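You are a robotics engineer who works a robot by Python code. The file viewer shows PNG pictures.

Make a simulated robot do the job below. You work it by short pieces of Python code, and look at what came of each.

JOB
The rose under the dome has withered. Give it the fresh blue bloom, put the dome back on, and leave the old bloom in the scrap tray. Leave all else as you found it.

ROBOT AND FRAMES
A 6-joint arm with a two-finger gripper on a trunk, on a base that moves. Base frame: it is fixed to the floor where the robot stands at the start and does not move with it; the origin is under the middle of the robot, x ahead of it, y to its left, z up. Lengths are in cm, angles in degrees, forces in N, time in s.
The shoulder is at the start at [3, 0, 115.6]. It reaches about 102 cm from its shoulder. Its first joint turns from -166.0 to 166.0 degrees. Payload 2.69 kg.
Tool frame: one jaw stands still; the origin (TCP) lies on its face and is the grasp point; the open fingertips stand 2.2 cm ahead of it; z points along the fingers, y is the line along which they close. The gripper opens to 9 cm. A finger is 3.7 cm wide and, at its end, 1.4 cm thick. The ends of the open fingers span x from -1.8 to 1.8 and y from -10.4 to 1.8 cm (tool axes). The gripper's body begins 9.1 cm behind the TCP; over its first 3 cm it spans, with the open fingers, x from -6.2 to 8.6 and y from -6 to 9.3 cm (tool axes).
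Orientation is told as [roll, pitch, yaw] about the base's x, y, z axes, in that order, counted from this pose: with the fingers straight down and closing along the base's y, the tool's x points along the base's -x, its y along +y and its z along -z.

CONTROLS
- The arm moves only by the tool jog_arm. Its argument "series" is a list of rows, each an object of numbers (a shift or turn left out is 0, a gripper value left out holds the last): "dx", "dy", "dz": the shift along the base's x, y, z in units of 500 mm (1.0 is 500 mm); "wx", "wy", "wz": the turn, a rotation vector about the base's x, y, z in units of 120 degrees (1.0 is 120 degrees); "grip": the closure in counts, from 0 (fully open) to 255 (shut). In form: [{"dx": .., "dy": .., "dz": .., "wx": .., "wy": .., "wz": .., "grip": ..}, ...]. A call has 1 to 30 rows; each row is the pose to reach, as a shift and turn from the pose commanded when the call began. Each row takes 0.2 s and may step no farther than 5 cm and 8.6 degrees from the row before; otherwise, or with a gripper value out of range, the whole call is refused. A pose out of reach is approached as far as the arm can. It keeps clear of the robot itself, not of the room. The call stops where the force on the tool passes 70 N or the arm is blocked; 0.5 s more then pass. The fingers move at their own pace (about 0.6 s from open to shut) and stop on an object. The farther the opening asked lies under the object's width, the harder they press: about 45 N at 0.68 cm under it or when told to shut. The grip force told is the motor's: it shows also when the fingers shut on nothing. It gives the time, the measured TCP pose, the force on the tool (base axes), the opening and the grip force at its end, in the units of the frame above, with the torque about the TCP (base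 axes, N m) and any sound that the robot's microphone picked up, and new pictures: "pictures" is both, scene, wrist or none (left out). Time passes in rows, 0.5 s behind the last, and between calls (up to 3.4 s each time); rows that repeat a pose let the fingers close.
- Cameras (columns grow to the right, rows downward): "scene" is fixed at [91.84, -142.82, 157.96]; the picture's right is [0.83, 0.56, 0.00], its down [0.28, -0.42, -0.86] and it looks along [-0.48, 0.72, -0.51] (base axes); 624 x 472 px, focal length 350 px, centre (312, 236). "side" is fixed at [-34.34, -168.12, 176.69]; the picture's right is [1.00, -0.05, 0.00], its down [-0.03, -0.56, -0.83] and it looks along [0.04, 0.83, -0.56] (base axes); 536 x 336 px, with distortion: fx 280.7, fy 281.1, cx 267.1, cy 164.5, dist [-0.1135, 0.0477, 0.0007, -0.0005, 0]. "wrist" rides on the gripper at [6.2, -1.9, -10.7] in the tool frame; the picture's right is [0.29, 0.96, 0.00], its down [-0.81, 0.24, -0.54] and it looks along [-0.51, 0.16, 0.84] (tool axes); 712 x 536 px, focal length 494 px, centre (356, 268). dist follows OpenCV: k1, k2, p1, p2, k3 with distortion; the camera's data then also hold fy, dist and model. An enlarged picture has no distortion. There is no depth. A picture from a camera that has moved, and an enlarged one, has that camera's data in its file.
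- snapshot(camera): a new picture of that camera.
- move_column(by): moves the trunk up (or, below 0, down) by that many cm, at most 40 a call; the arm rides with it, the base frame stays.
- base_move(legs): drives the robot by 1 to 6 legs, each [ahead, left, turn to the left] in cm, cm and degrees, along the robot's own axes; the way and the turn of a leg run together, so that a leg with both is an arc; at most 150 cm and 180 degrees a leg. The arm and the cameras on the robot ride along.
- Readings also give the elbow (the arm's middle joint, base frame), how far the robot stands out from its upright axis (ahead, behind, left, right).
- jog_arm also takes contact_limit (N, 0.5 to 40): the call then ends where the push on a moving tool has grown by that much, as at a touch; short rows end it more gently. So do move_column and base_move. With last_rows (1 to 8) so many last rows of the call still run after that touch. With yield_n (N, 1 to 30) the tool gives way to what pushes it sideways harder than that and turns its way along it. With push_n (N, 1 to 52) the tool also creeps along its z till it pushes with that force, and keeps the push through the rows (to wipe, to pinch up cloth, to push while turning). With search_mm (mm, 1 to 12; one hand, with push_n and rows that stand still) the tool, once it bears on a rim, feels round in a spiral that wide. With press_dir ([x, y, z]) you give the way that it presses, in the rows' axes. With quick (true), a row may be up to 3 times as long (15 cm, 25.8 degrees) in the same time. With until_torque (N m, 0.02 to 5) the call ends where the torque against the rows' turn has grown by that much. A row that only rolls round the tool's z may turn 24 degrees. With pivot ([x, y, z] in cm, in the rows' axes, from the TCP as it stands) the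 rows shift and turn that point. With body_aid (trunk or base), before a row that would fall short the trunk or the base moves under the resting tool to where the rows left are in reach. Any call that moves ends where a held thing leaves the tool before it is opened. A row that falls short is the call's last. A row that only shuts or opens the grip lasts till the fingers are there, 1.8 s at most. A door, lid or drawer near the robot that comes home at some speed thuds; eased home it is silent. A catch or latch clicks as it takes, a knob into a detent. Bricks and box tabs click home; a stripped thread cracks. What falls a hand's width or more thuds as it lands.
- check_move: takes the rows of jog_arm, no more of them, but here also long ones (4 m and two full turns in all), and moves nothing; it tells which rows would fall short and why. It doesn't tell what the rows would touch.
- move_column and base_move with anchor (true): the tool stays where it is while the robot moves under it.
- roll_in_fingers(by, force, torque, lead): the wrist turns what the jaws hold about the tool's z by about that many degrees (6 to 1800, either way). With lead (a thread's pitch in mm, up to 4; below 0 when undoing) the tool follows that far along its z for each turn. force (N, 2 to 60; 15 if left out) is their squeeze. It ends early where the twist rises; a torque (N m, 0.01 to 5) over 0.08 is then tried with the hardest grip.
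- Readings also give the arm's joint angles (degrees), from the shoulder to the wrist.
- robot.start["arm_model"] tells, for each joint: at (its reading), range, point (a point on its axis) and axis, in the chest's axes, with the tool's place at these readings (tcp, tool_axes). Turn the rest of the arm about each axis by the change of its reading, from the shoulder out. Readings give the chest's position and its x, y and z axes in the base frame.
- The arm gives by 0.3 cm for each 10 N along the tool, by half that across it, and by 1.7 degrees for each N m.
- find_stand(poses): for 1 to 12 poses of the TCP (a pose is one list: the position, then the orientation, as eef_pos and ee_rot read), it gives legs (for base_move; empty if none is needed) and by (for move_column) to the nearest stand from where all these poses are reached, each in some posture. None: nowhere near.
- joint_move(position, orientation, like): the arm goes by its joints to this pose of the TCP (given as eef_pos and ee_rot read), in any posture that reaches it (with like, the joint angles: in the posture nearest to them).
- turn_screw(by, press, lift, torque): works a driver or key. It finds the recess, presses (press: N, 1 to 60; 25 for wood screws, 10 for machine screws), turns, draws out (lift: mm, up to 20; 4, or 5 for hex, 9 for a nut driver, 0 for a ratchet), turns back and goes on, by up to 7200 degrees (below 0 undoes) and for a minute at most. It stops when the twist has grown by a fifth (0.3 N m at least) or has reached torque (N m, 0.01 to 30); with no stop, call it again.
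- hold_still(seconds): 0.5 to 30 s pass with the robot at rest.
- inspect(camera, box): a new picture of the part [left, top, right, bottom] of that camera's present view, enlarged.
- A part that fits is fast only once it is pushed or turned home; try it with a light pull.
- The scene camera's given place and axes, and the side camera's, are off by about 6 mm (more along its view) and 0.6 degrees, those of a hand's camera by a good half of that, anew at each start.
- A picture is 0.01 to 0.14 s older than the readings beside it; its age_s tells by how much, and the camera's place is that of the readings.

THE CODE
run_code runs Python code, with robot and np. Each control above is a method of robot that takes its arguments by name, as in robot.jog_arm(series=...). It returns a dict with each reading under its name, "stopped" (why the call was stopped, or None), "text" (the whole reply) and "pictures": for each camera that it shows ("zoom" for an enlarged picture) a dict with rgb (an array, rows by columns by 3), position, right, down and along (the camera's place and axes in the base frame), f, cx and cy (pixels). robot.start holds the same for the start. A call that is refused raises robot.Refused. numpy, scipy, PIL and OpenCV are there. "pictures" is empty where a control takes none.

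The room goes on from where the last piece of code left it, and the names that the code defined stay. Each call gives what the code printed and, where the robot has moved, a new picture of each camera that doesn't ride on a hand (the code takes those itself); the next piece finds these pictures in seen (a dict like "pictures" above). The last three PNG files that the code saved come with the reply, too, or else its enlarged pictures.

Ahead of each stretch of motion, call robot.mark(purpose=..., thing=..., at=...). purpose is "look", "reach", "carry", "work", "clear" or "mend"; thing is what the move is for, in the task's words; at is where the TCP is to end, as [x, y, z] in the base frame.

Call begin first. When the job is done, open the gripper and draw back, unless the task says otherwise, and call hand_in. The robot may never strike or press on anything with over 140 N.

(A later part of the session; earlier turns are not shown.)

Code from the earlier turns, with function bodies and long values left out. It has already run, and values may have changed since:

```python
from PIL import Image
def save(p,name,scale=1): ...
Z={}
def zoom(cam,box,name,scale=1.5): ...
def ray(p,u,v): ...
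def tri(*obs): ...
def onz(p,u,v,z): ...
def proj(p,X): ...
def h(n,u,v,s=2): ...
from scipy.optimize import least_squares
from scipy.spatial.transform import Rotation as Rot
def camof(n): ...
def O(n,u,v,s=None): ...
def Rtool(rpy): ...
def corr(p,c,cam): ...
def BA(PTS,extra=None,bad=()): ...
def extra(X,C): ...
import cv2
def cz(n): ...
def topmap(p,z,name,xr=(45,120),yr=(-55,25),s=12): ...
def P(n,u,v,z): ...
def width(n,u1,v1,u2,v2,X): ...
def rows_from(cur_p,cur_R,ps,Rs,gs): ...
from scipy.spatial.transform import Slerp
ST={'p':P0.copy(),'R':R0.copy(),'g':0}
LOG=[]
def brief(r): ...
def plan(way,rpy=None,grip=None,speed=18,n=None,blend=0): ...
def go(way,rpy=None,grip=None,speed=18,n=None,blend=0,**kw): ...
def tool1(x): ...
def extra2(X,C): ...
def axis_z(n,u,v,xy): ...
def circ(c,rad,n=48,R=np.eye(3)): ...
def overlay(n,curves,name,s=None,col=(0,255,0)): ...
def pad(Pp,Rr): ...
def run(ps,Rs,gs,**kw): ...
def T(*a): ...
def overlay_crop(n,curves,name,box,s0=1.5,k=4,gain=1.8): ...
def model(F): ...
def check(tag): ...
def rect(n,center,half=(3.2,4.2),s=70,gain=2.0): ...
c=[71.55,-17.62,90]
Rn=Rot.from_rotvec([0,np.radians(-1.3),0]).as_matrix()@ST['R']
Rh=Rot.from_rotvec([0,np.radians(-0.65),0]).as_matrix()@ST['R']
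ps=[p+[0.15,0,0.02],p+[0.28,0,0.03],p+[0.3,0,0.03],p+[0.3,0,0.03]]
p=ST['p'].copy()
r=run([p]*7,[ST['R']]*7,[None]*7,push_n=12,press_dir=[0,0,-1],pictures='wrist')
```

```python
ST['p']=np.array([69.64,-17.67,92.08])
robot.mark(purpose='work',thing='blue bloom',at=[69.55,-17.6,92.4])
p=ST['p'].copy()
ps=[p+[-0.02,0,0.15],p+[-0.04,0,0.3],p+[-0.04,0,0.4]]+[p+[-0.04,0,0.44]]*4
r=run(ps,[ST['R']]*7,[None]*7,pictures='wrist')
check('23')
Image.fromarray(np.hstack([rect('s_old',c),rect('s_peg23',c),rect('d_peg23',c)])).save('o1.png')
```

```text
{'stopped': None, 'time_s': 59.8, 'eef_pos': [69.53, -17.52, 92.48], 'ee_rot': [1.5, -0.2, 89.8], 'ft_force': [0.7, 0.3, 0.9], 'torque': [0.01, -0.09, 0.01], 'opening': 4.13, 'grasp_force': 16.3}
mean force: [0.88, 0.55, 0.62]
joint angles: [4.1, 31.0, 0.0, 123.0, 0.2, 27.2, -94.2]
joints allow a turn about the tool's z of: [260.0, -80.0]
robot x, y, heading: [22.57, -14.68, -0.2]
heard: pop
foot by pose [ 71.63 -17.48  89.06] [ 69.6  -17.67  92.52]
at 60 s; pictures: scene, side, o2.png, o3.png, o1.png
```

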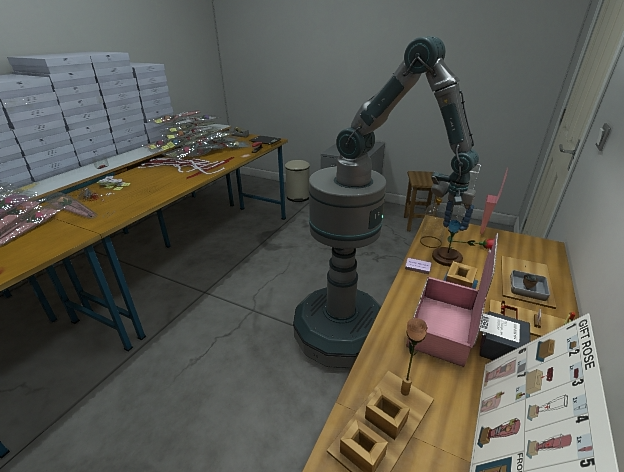

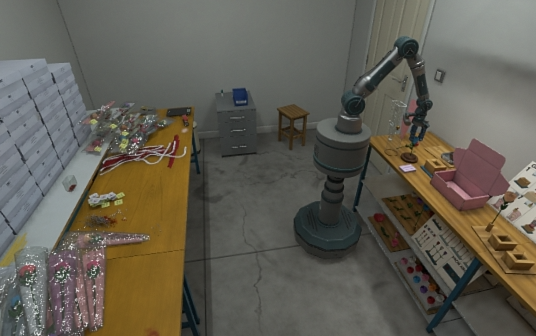

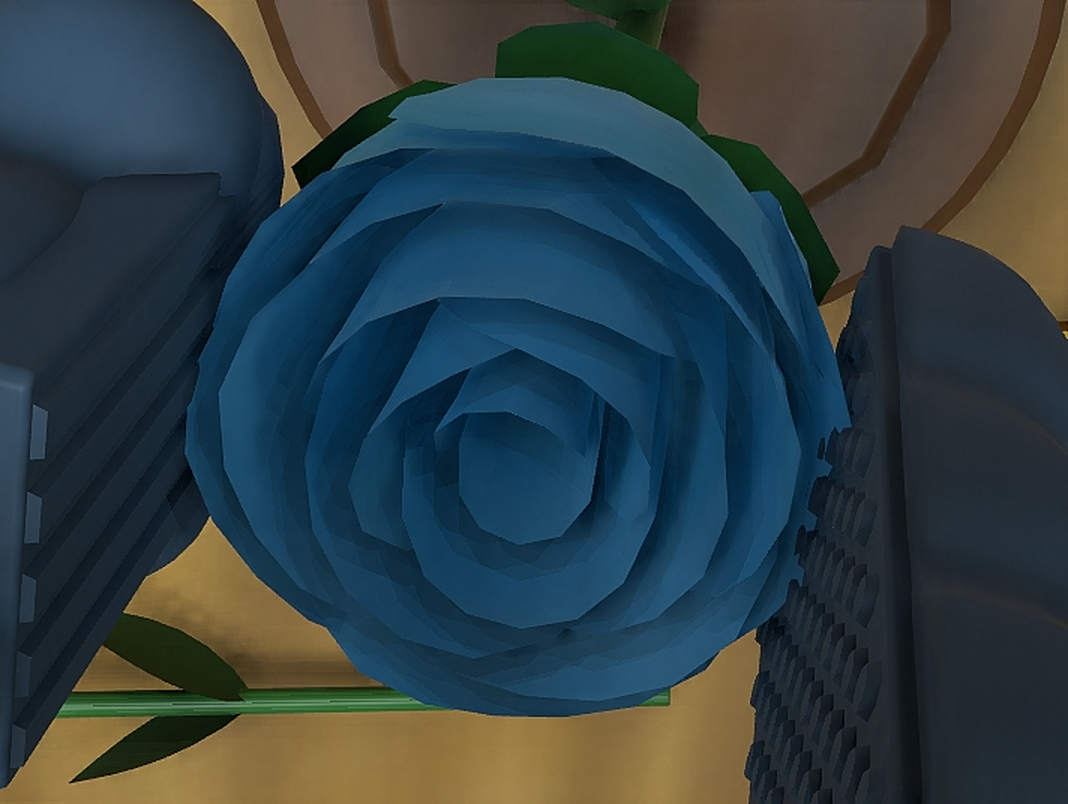

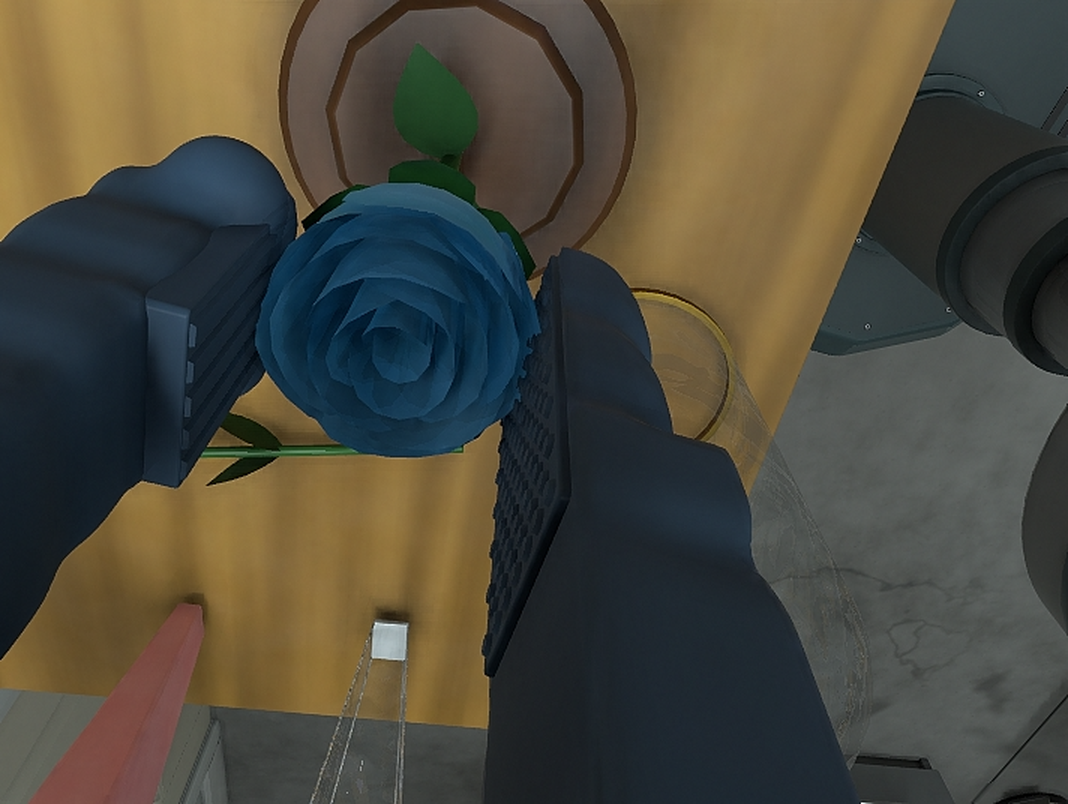

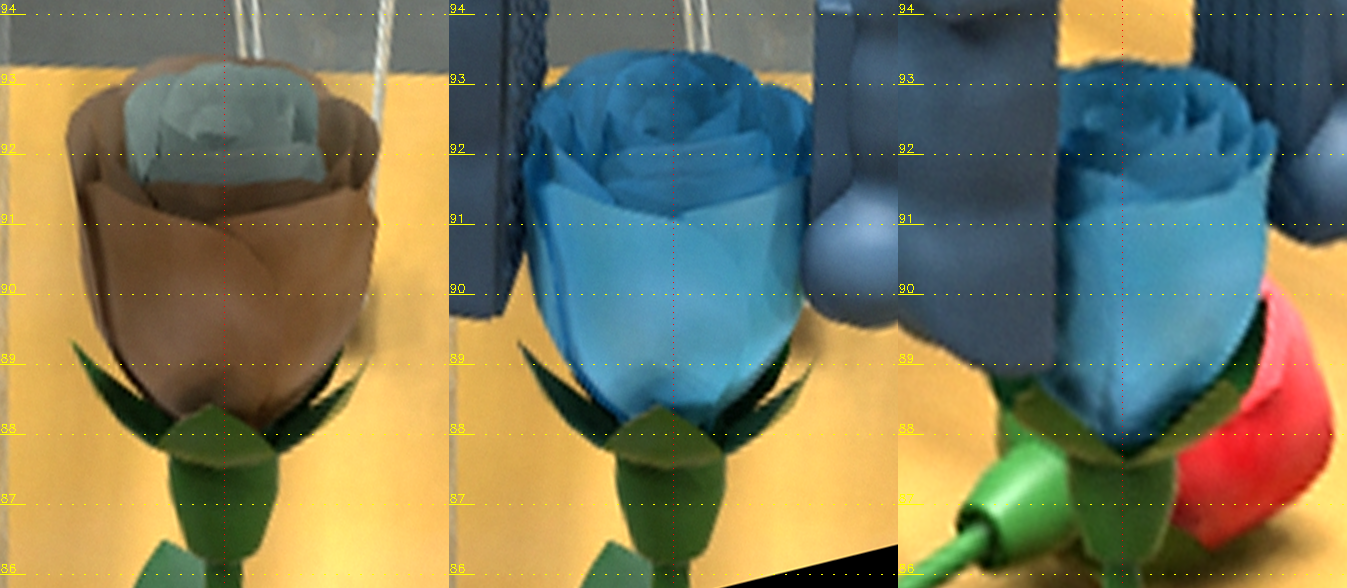

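```python
robot.mark(purpose='mend',thing='blue bloom',at=[72.0,-17.6,95.3])
p=ST['p'].copy();Rv=Rtool([0,0,90]);sl=Slerp([0,1],Rot.from_matrix([ST['R'],Rv]))
ps=[p,p+[-0.1,0,0],p+[-0.3,0,0.1],p+[-0.4,0,1.0],p+[-0.35,0,2.3],p+[0.1,0,3.2],p+[1.1,0,3.5],p+[2.0,0,3.3],np.array([72.03,-17.67,95.4]),np.array([72.05,-17.67,95.3])]
Rs=sl([0,0,0,.1,.3,.5,.7,.9,1,1]).as_matrix()
r=run(ps,Rs,[130,120,116,116,116,116,116,116,116,116],pictures='wrist')
check('24')
c2=[71.55,-17.62,91.5]
Image.fromarray(np.hstack([rect('s_old',c2),rect('s_peg24',c2),rect('d_peg24',c2)])).save('o1.png')
```

```text
{'stopped': None, 'time_s': 62.3, 'eef_pos': [72.05, -17.55, 95.05], 'ee_rot': [0.4, 0.0, 89.9], 'ft_force': [0.5, 0.8, 0.4], 'torque': [0.0, 0.03, 0.02], 'opening': 4.88, 'grasp_force': 0.1}
joint angles: [3.8, 29.4, 0.0, 119.2, -0.1, 31.6, -93.6]
joints allow a turn about the tool's z of: [260.0, -80.0]
robot x, y, heading: [22.56, -14.68, -0.2]
foot by pose [ 74.22 -17.52  91.67] [ 72.05 -17.67  95.3 ]
at 62 s; pictures: scene, side, o2.png, o3.png, o1.png
```

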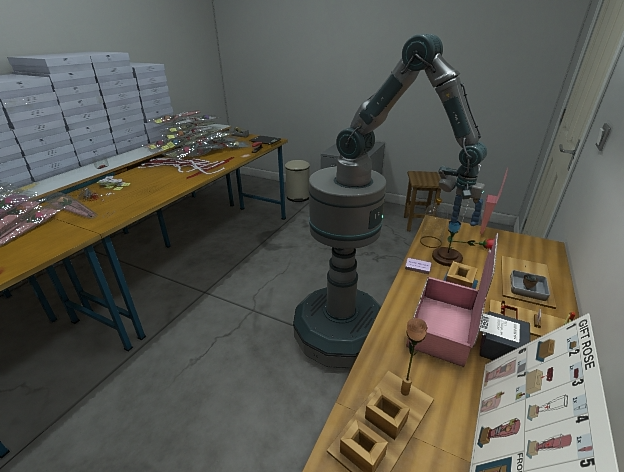

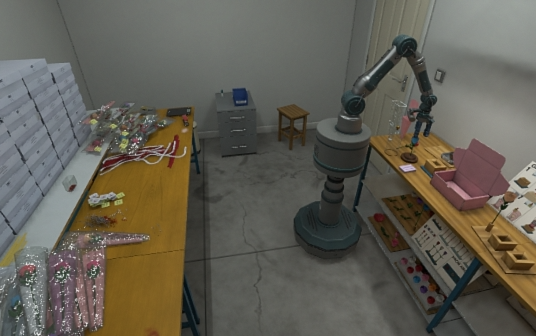

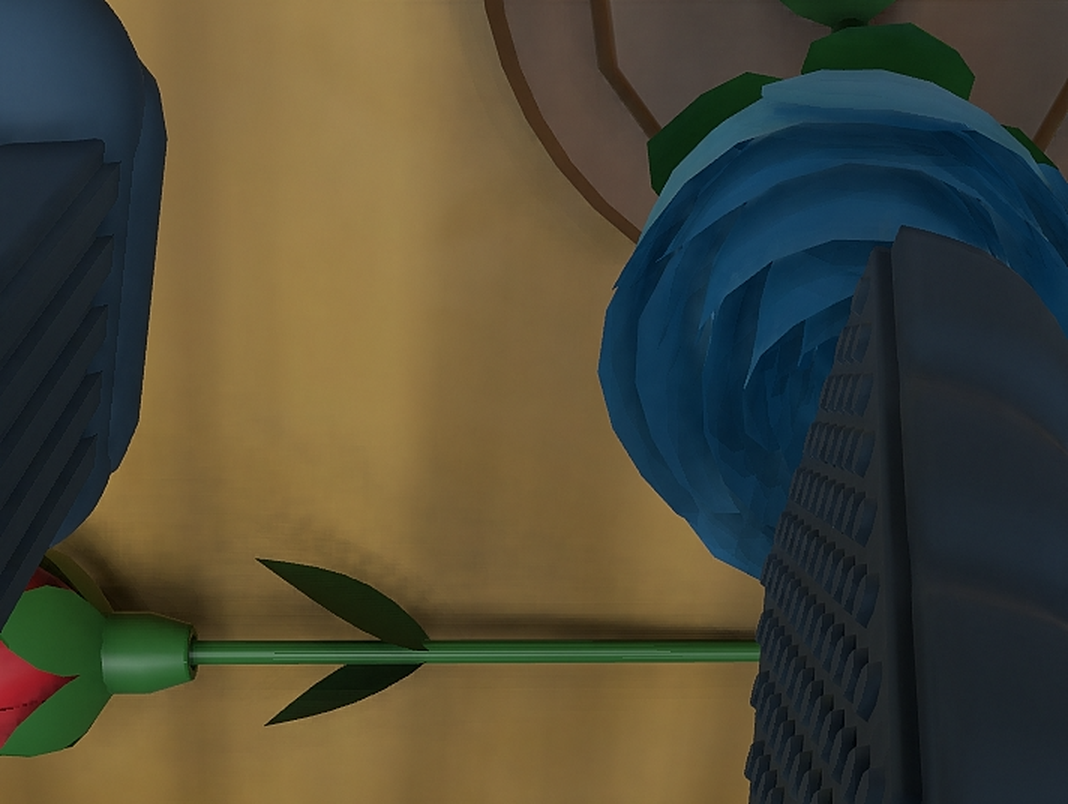

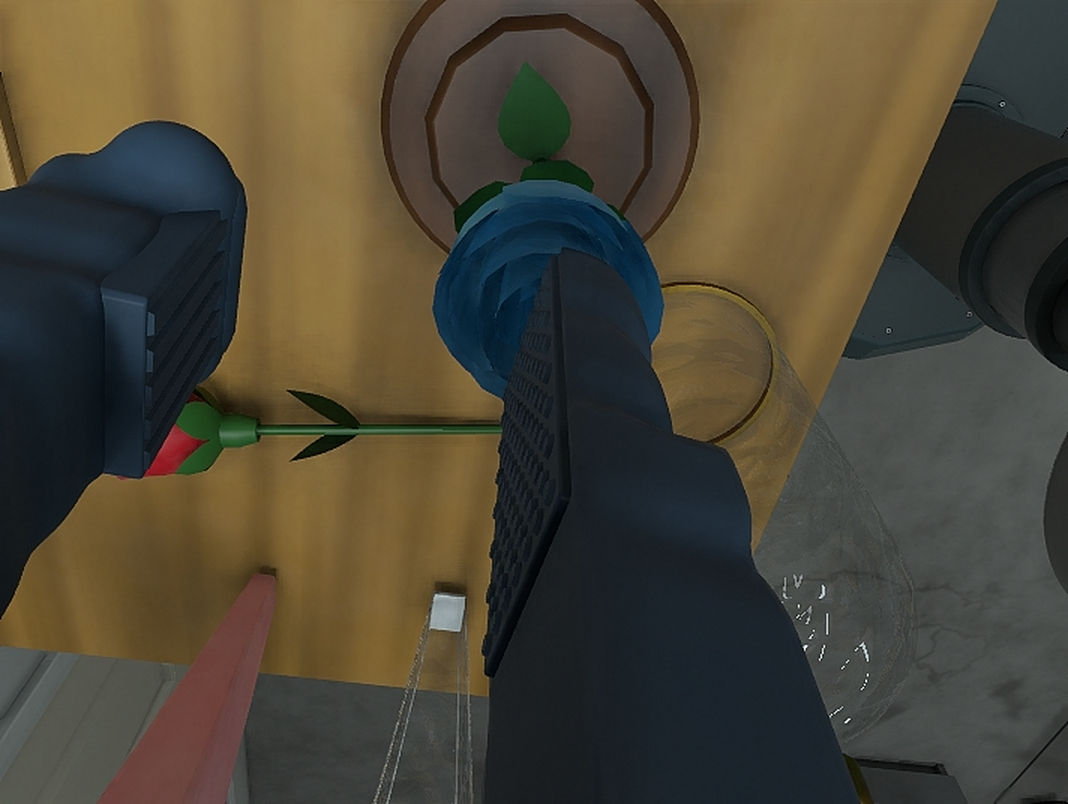

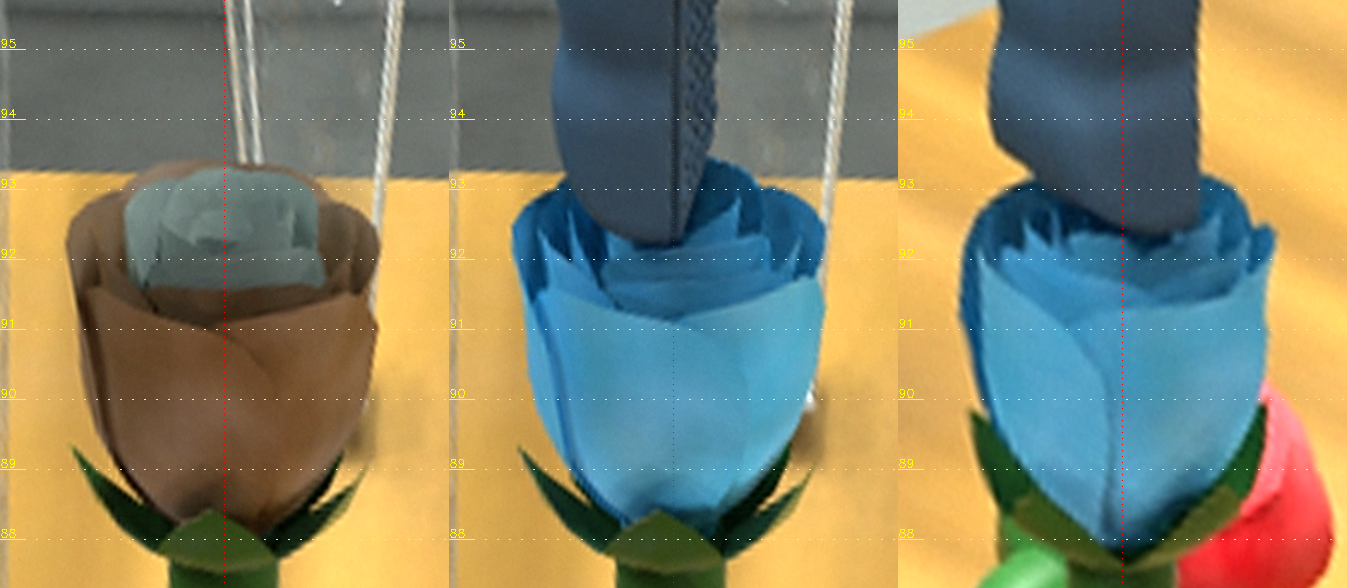

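```python
robot.mark(purpose='work',thing='blue bloom',at=[72.05,-17.58,94.6])
p=ST['p'].copy()
r=run([p]*7,[ST['R']]*7,[None]*7,push_n=11,press_dir=[0,0,-1],pictures='wrist')
check('25')
Image.fromarray(np.hstack([rect('s_old',c2),rect('s_peg25',c2),rect('d_peg25',c2)])).save('o1.png')
```

```text
{'stopped': None, 'time_s': 63.9, 'eef_pos': [72.06, -17.56, 94.79], 'ee_rot': [0.4, -0.1, 89.9], 'ft_force': [-1.1, 1.8, 10.5], 'torque': [0.07, 0.11, 0.03], 'opening': 4.88, 'grasp_force': 0.0}
mean force: [-0.98, 0.77, 8.71]
joint angles: [3.8, 29.9, 0.0, 118.9, 0.0, 31.5, -93.6]
joints allow a turn about the tool's z of: [260.0, -80.0]
robot x, y, heading: [22.56, -14.68, -0.2]
heard: snap
foot by pose [ 74.23 -17.52  91.41] [ 72.05 -17.67  95.3 ]
at 64 s; pictures: scene, side, o2.png, o3.png, o1.png
```

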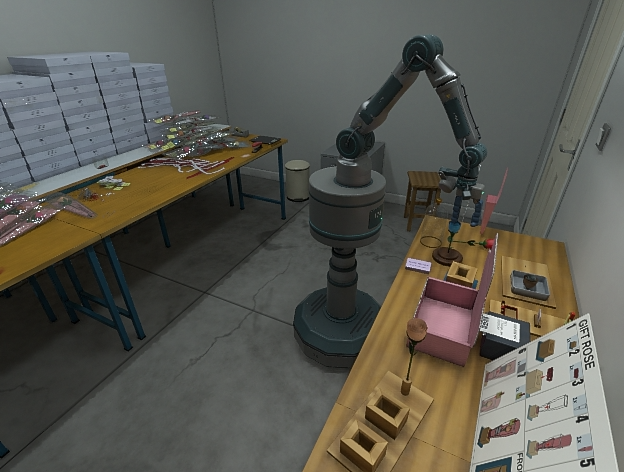

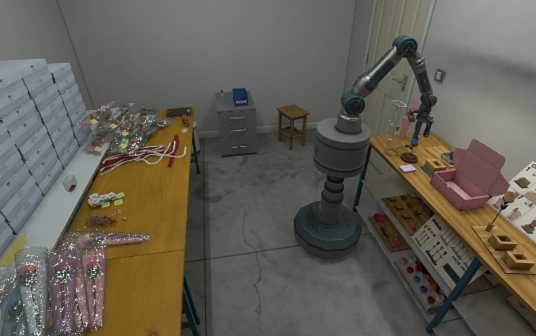

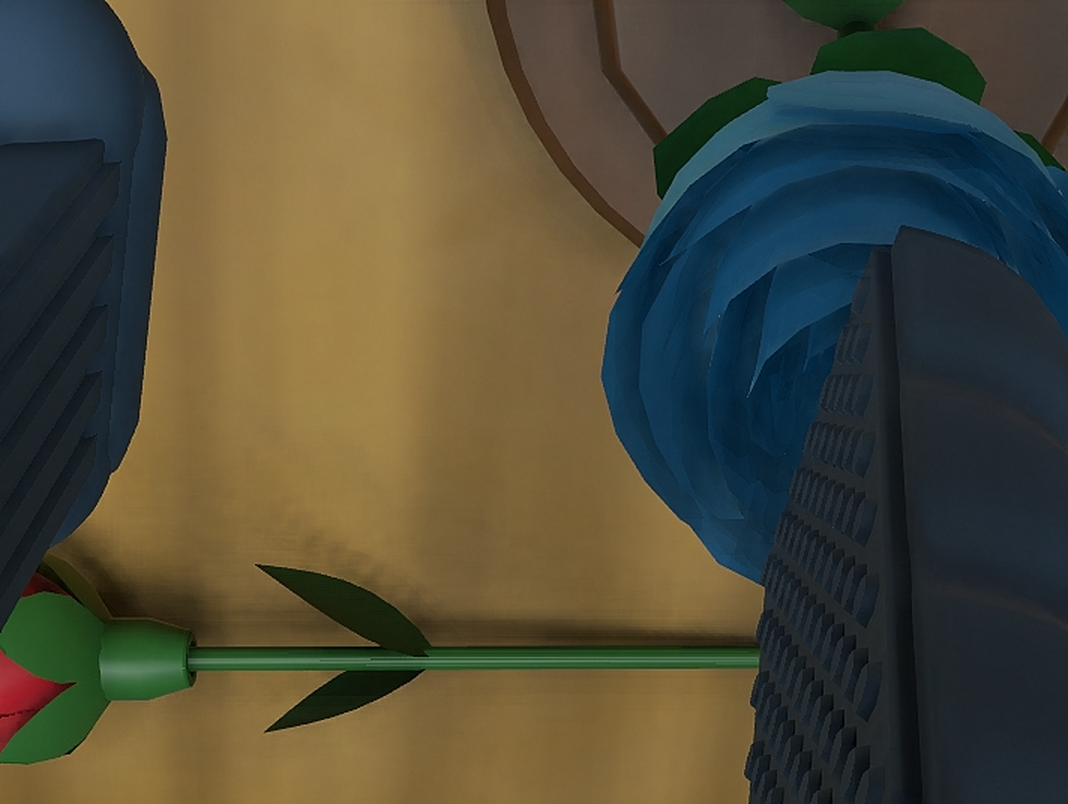

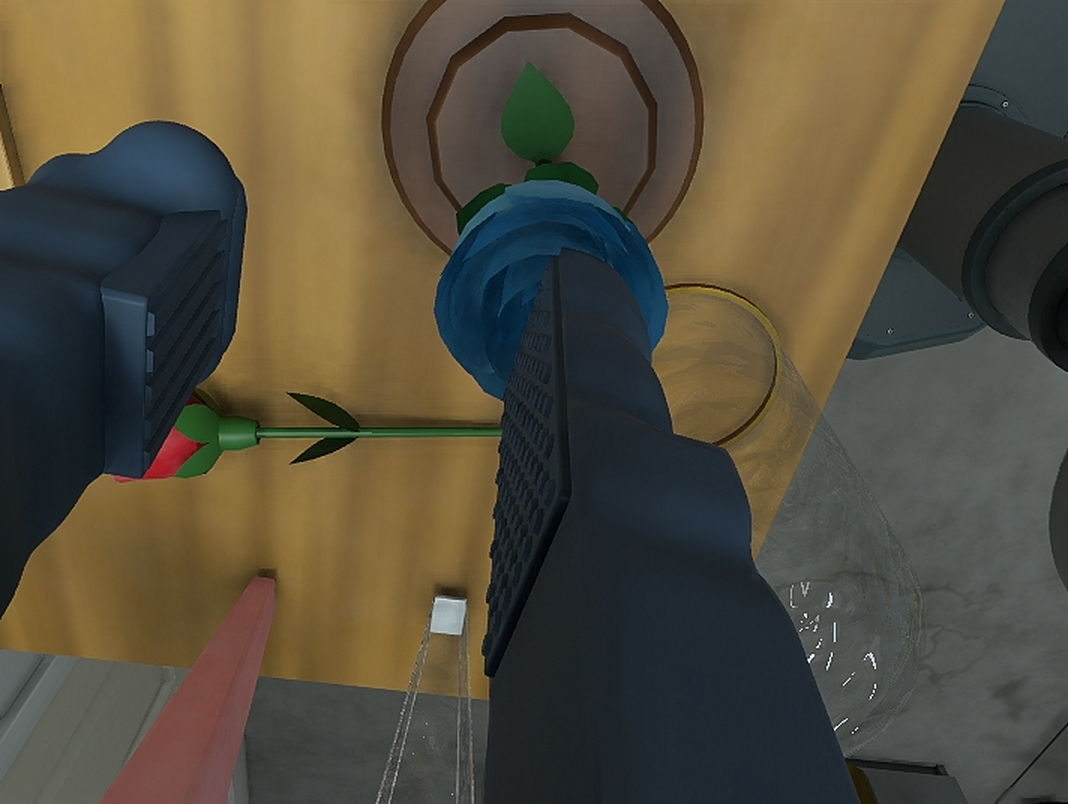

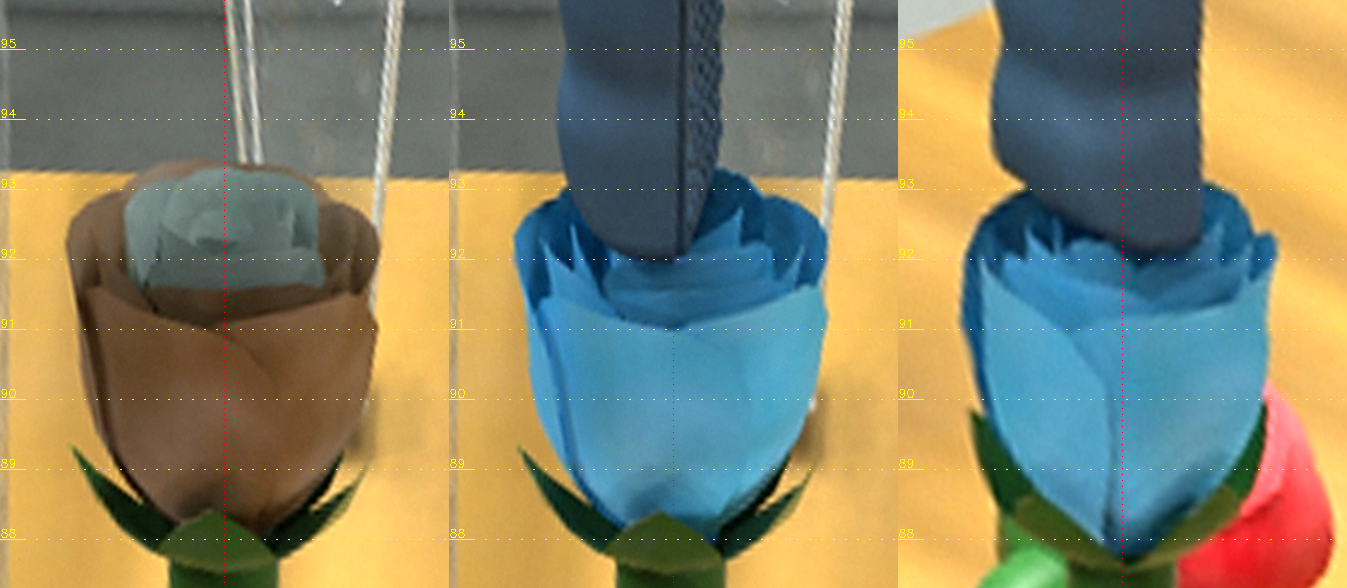

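```python
ST['p']=np.array([72.06,-17.6,94.5]);ST['R']=Rtool([0,0,90])
robot.mark(purpose='clear',thing='blue bloom',at=[72.0,-17.6,97.3])
p=ST['p'].copy()
r=run([p+[0,0,d] for d in(0.2,0.6,1.5,2.8)],[ST['R']]*4,[None]*4)
zoom('scene',[440,208,470,238],'s_peg26',1.5);zoom('side',[402,132,426,150],'d_peg26',1.5)
if 'heard' not in r['text']:
    robot.mark(purpose='reach',thing='dome',at=[60.7,-9.06,96.5])
    r=go([[70.5,-16.4,100.2],[60.6,-9.08,101],[60.7,-9.08,96.5]],grip=135,speed=14,blend=1.6,pictures='wrist')
    Z['w27']=r['pictures']['wrist'];save(Z['w27'],'w27.png',1.5)
    P27=np.array(r['eef_pos']);R27=Rtool(r['ee_rot'])
    zoom('wrist',[180,130,420,320],'w_k27',1.5)
    zoom('scene',[405,185,495,275],'s_k27',2)
    zoom('scene',[440,208,470,238],'s_peg27',1.5);zoom('side',[402,132,426,150],'d_peg27',1.5)
    Image.fromarray(np.hstack([rect('s_old',c),rect('s_peg27',c),rect('d_peg27',c)])).save('o1.png')
    save(Z['s_k27'],'o2.png',2)
    K=np.array([62.29,-9.08,0]);overlay('w_k27',[circ(K+[0,0,96.3],1.2),circ(K+[0,0,95.3],1.2),pad(P27,R27)],'o3.png')
```

```text
{'stopped': None, 'time_s': 65.2, 'eef_pos': [72.13, -17.65, 97.24], 'ee_rot': [0.3, 0.0, 89.9], 'ft_force': [0.0, -0.6, 0.2], 'torque': [0.03, 0.0, -0.02], 'opening': 4.88, 'grasp_force': 0.1}
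joint angles: [3.8, 26.9, 0.0, 118.7, -0.1, 34.5, -93.6]
joints allow a turn about the tool's z of: [260.0, -80.0]
robot x, y, heading: [22.56, -14.69, -0.2]
{'stopped': None, 'time_s': 68.4, 'eef_pos': [60.82, -9.11, 96.48], 'ee_rot': [0.0, -0.2, 89.8], 'ft_force': [-0.7, 0.4, -0.8], 'torque': [-0.01, 0.0, 0.02], 'opening': 4.25, 'grasp_force': 0.0}
joint angles: [-8.5, 18.1, 0.0, 137.7, 0.6, 24.0, -81.9]
joints allow a turn about the tool's z of: [250.0, -90.0]
robot x, y, heading: [22.56, -14.68, -0.2]
at 68 s; pictures: scene, side, o1.png, o2.png, o3.png
```

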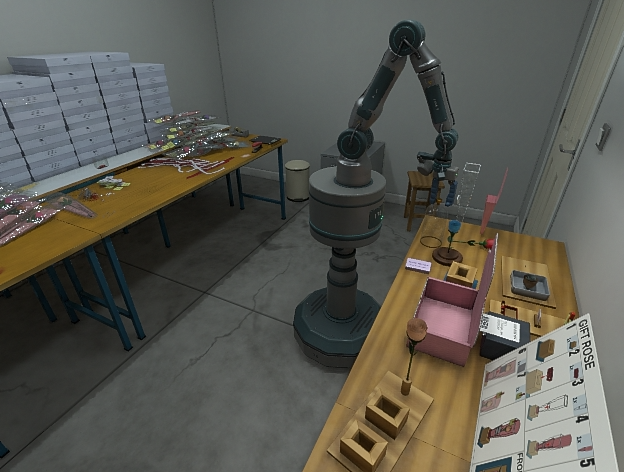

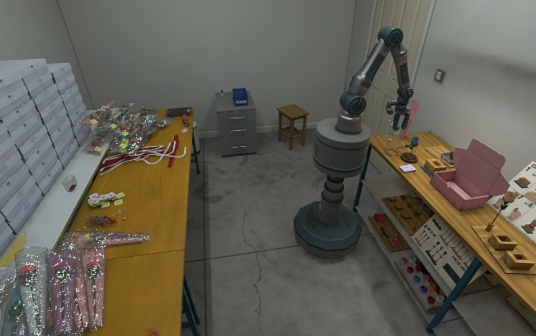

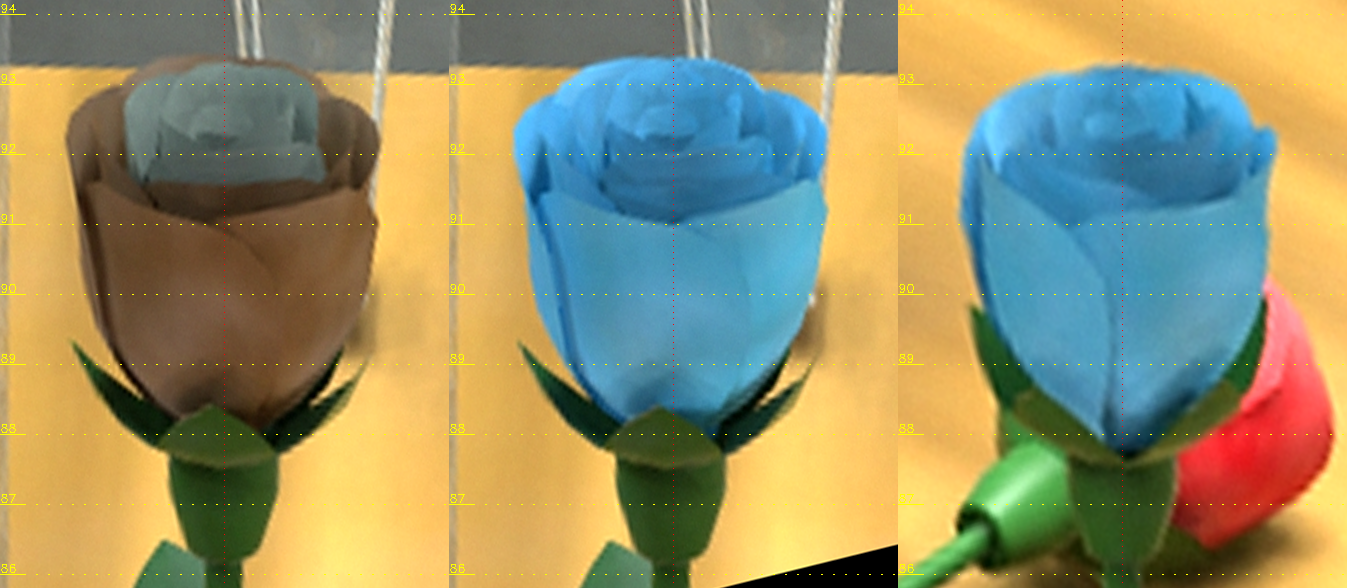

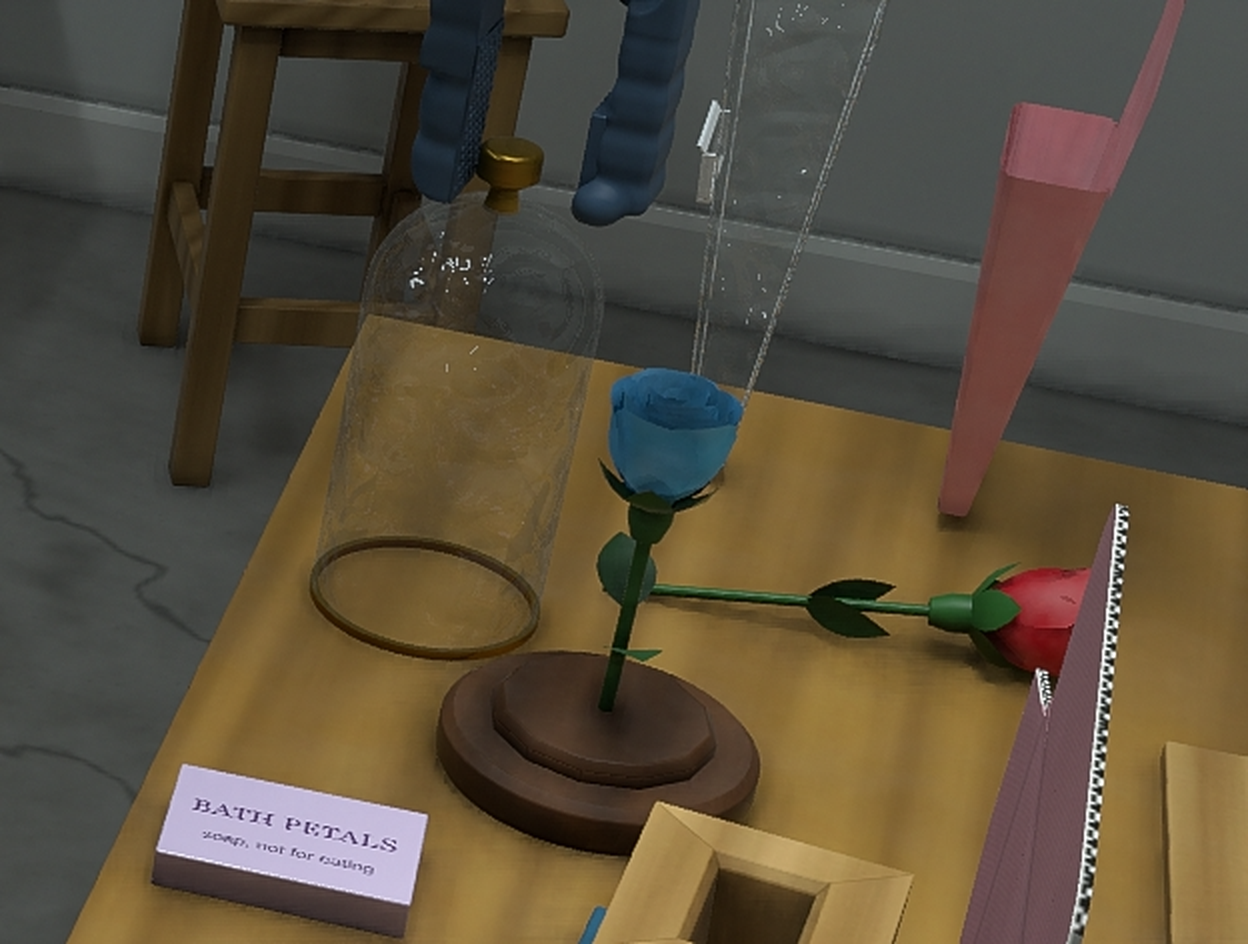

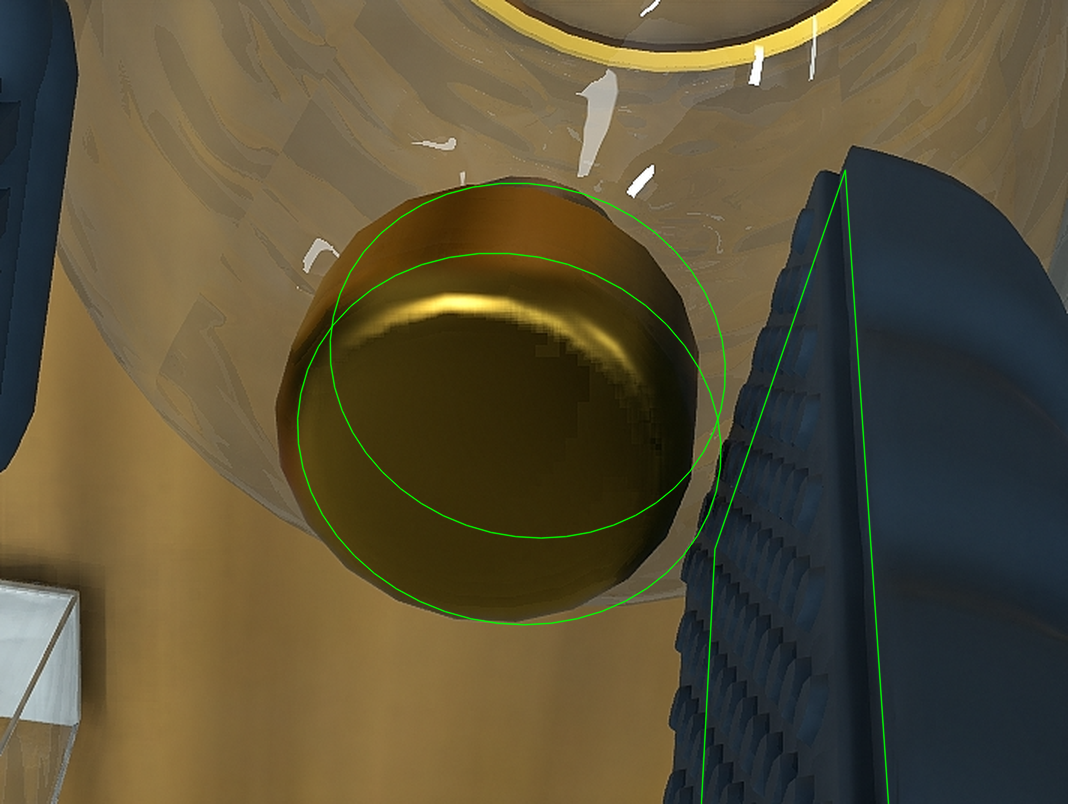

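```python
robot.mark(purpose='reach',thing='dome',at=[61.14,-9.08,96.45])
tgt=ST['p']+[0.36,0.02,-0.03]
ps=[ST['p']+(tgt-ST['p'])*f for f in(.4,.8,1,1,1,1,1)]
r=run(ps,[ST['R']]*7,[150,165,178,190,200,200,200],pictures='wrist')
Z['w28']=r['pictures']['wrist'];save(Z['w28'],'w28.png',1.5)
zoom('scene',[405,185,495,275],'s_k28',2)
```

```text
{'stopped': None, 'time_s': 70.5, 'eef_pos': [61.22, -9.11, 96.3], 'ee_rot': [0.3, -0.2, 89.9], 'ft_force': [-0.4, -1.1, 0.2], 'torque': [0.02, 0.07, 0.03], 'opening': 2.07, 'grasp_force': 11.7}
mean force: [-0.11, 0.1, 0.01]
joint angles: [-8.5, 18.7, 0.0, 137.0, 0.6, 24.5, -81.9]
joints allow a turn about the tool's z of: [250.0, -90.0]
robot x, y, heading: [22.56, -14.68, -0.2]
at 71 s; pictures: scene, side, w28.png, s_k28.png
```

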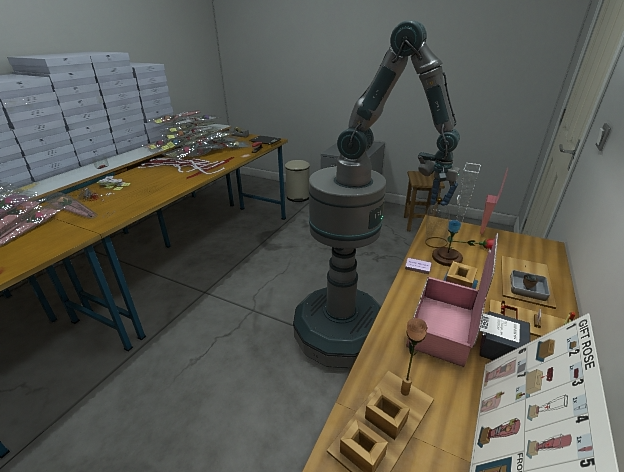

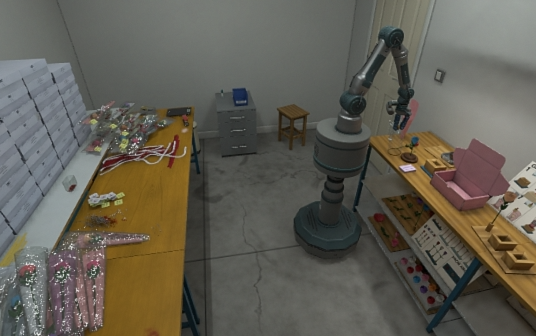

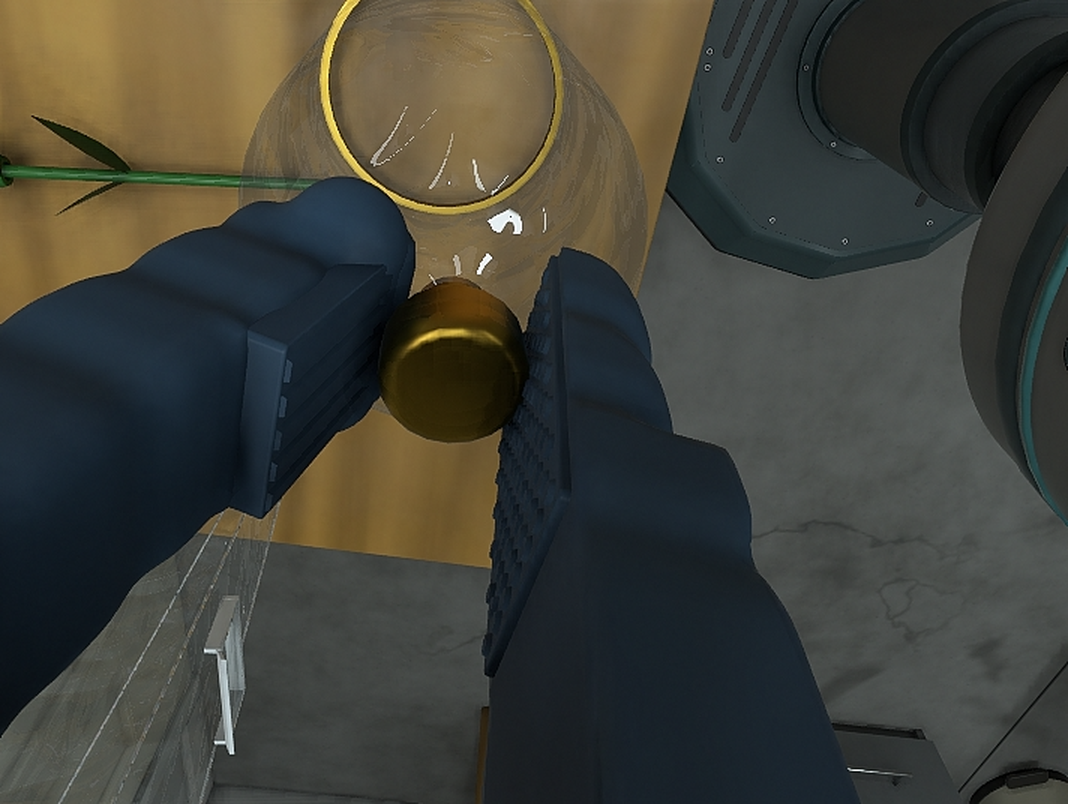

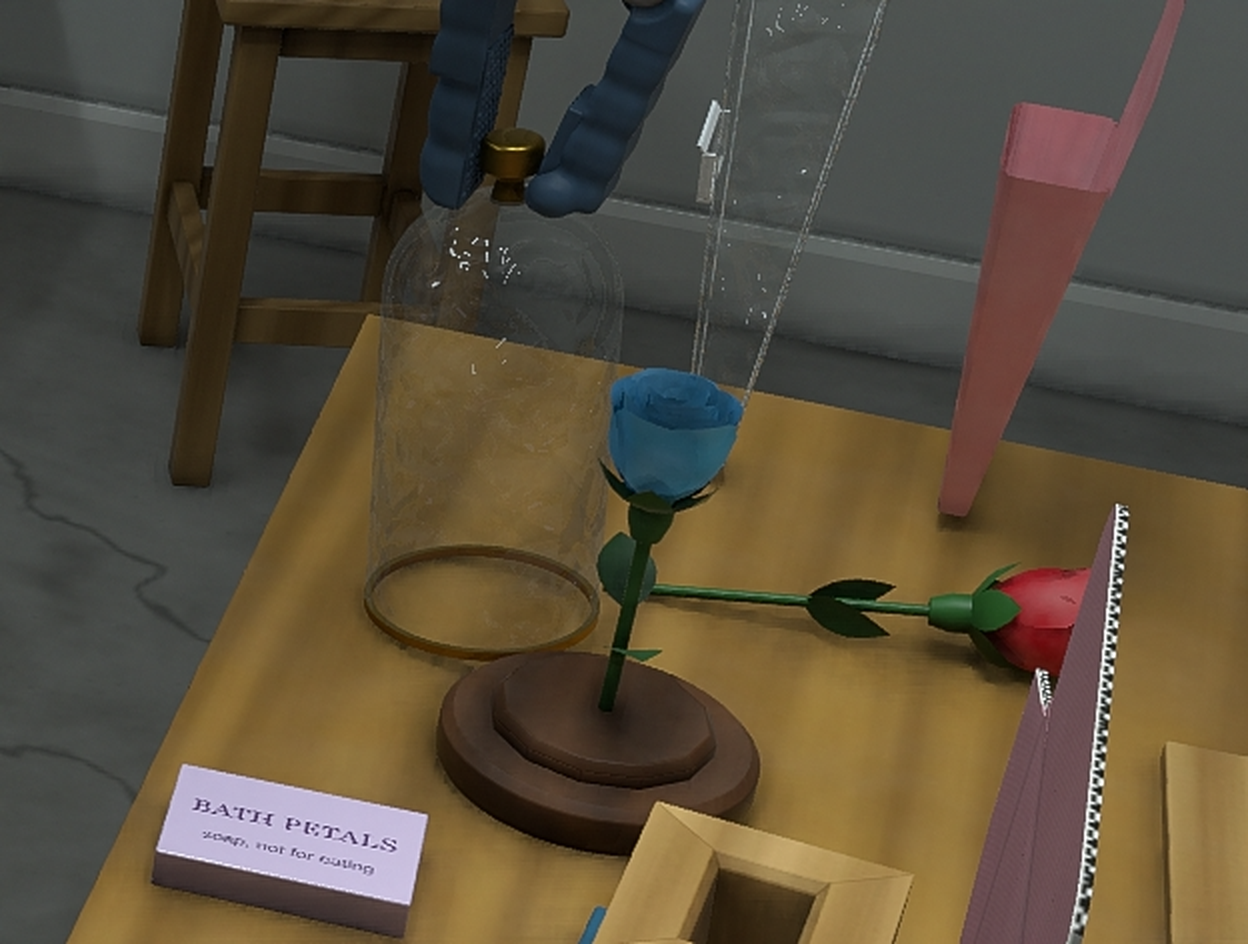

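```python
def rimpts(n):
    p=Z[n];im=np.asarray(p['rgb']).astype(float)
    R_,G_,B_=im[...,0],im[...,1],im[...,2]
    m=(R_>150)&(G_>125)&(B_<0.55*G_)&(G_/np.maximum(R_,1)>0.79)
    m[170:,:]=False;m[:,:190]=False;m[:,430:]=False
    nlab,lab,st,_=cv2.connectedComponentsWithStats(m.astype(np.uint8))
    keep=[i for i in range(1,nlab) if st[i,4]>120]
    m=np.isin(lab,keep)
    v,u=np.nonzero(m);return np.stack([u,v],1),m
def domefit(n,Pp,Rr,knob_t,L=19.75,rad=4.42,show=None):
    uv,m=rimpts(n);q=cz(n)
    D=np.array([ray(q,u,v)[1] for u,v in uv]);o=q['position']
    kn=Pp+Rr@knob_t
    def res(x):
        ax=np.array([x[0],x[1],1.]);ax/=np.linalg.norm(ax);cen=kn-L*ax
        t=((cen-o)@ax)/(D@ax);Q=o+D*t[:,None]
        return np.linalg.norm(Q-cen,axis=1)-x[2]
    s=least_squares(res,[0,0,rad],loss='soft_l1',f_scale=.1)
    ax=np.array([s.x[0],s.x[1],1.]);ax/=np.linalg.norm(ax)
    if show: 
        im=np.array(Z[n]['rgb']).astype(np.uint8).copy();im[m]=(255,0,0);Image.fromarray(im).save(show)
    return kn,kn-L*ax,ax,s.x[2],np.std(s.fun),len(uv)
P28=np.array(r['eef_pos']);R28=Rtool(r['ee_rot'])
# reference: first pick (w4), dome on its base
r4=[x for x in LOG if abs(x['time_s']-10.6)<.05][0];P4=np.array(r4['eef_pos']);R4=Rtool(r4['ee_rot'])
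kt4=R4.T@(P('w4',455,366,98.42)-P4);print('kt4',kt4)
print(domefit('w4',P4,R4,kt4,show='o1.png'))
kz=T(('w28',454,388),('s_k28',515,140));print(kz)
kt28=R28.T@(kz[0]-P28);print(kt28)
print(domefit('w28',P28,R28,kt28,show='o2.png'))
```

```text
kt4 [-0.03 -1.17  0.07]
(array([ 71.61, -17.5 ,  98.42]), array([ 71.65, -17.59,  78.67]), array([-0.,  0.,  1.]), np.float64(4.34798833716136), np.float64(0.056298494877263176), 764)
(array([62.21, -9.02, 96.79]), [0.04, 0.04])
[-0.09 -0.99 -0.49]
(array([62.21, -9.02, 96.79]), array([64.37, -9.05, 77.16]), array([-0.11,  0.  ,  0.99]), np.float64(4.3326280981580645), np.float64(0.06571557696889402), 992)
at 71 s; pictures: o1.png, o2.png
```

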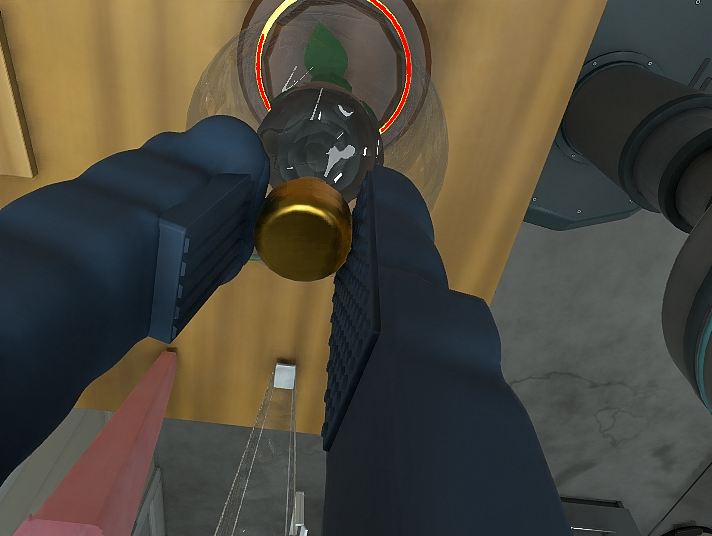

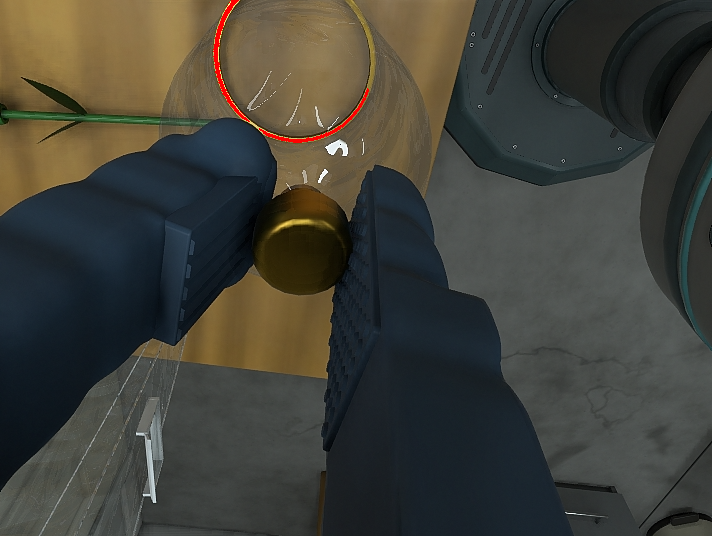

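```python
robot.mark(purpose='carry',thing='dome',at=[61.2,-9.1,101.3])
Rn=Rot.from_rotvec([0,np.radians(6.3),0]).as_matrix()@ST['R']
p=ST['p'].copy();sl=Slerp([0,1],Rot.from_matrix([ST['R'],Rn]))
ps=[p+[0,0,d] for d in(0.3,1.0,2.0,3.1,4.1,4.7,5.0)]
r=run(ps,sl([0,.1,.3,.55,.8,.95,1]).as_matrix(),[None]*7,pictures='wrist')
Z['w29']=r['pictures']['wrist'];save(Z['w29'],'w29.png',1.5)
zoom('scene',[405,180,495,270],'s_k29',2)
P29=np.array(r['eef_pos']);R29=Rtool(r['ee_rot'])
print(domefit('w29',P29,R29,kt28))
```

```text
{'stopped': None, 'time_s': 72.4, 'eef_pos': [61.02, -9.07, 101.53], 'ee_rot': [6.1, -0.3, 89.9], 'ft_force': [-0.5, -0.2, -2.3], 'torque': [0.03, 0.03, -0.02], 'opening': 2.07, 'grasp_force': 12.1}
joint angles: [-8.1, 14.1, 0.0, 131.7, 1.8, 40.2, -83.3]
joints allow a turn about the tool's z of: [250.0, -90.0]
robot x, y, heading: [22.56, -14.68, -0.2]
(array([ 62.06,  -8.98, 101.92]), array([62.42, -9.04, 82.17]), array([-0.02,  0.  ,  1.  ]), np.float64(4.317615955385627), np.float64(0.0703816849904007), 1328)
at 72 s; pictures: scene, side, w29.png, s_k29.png
```

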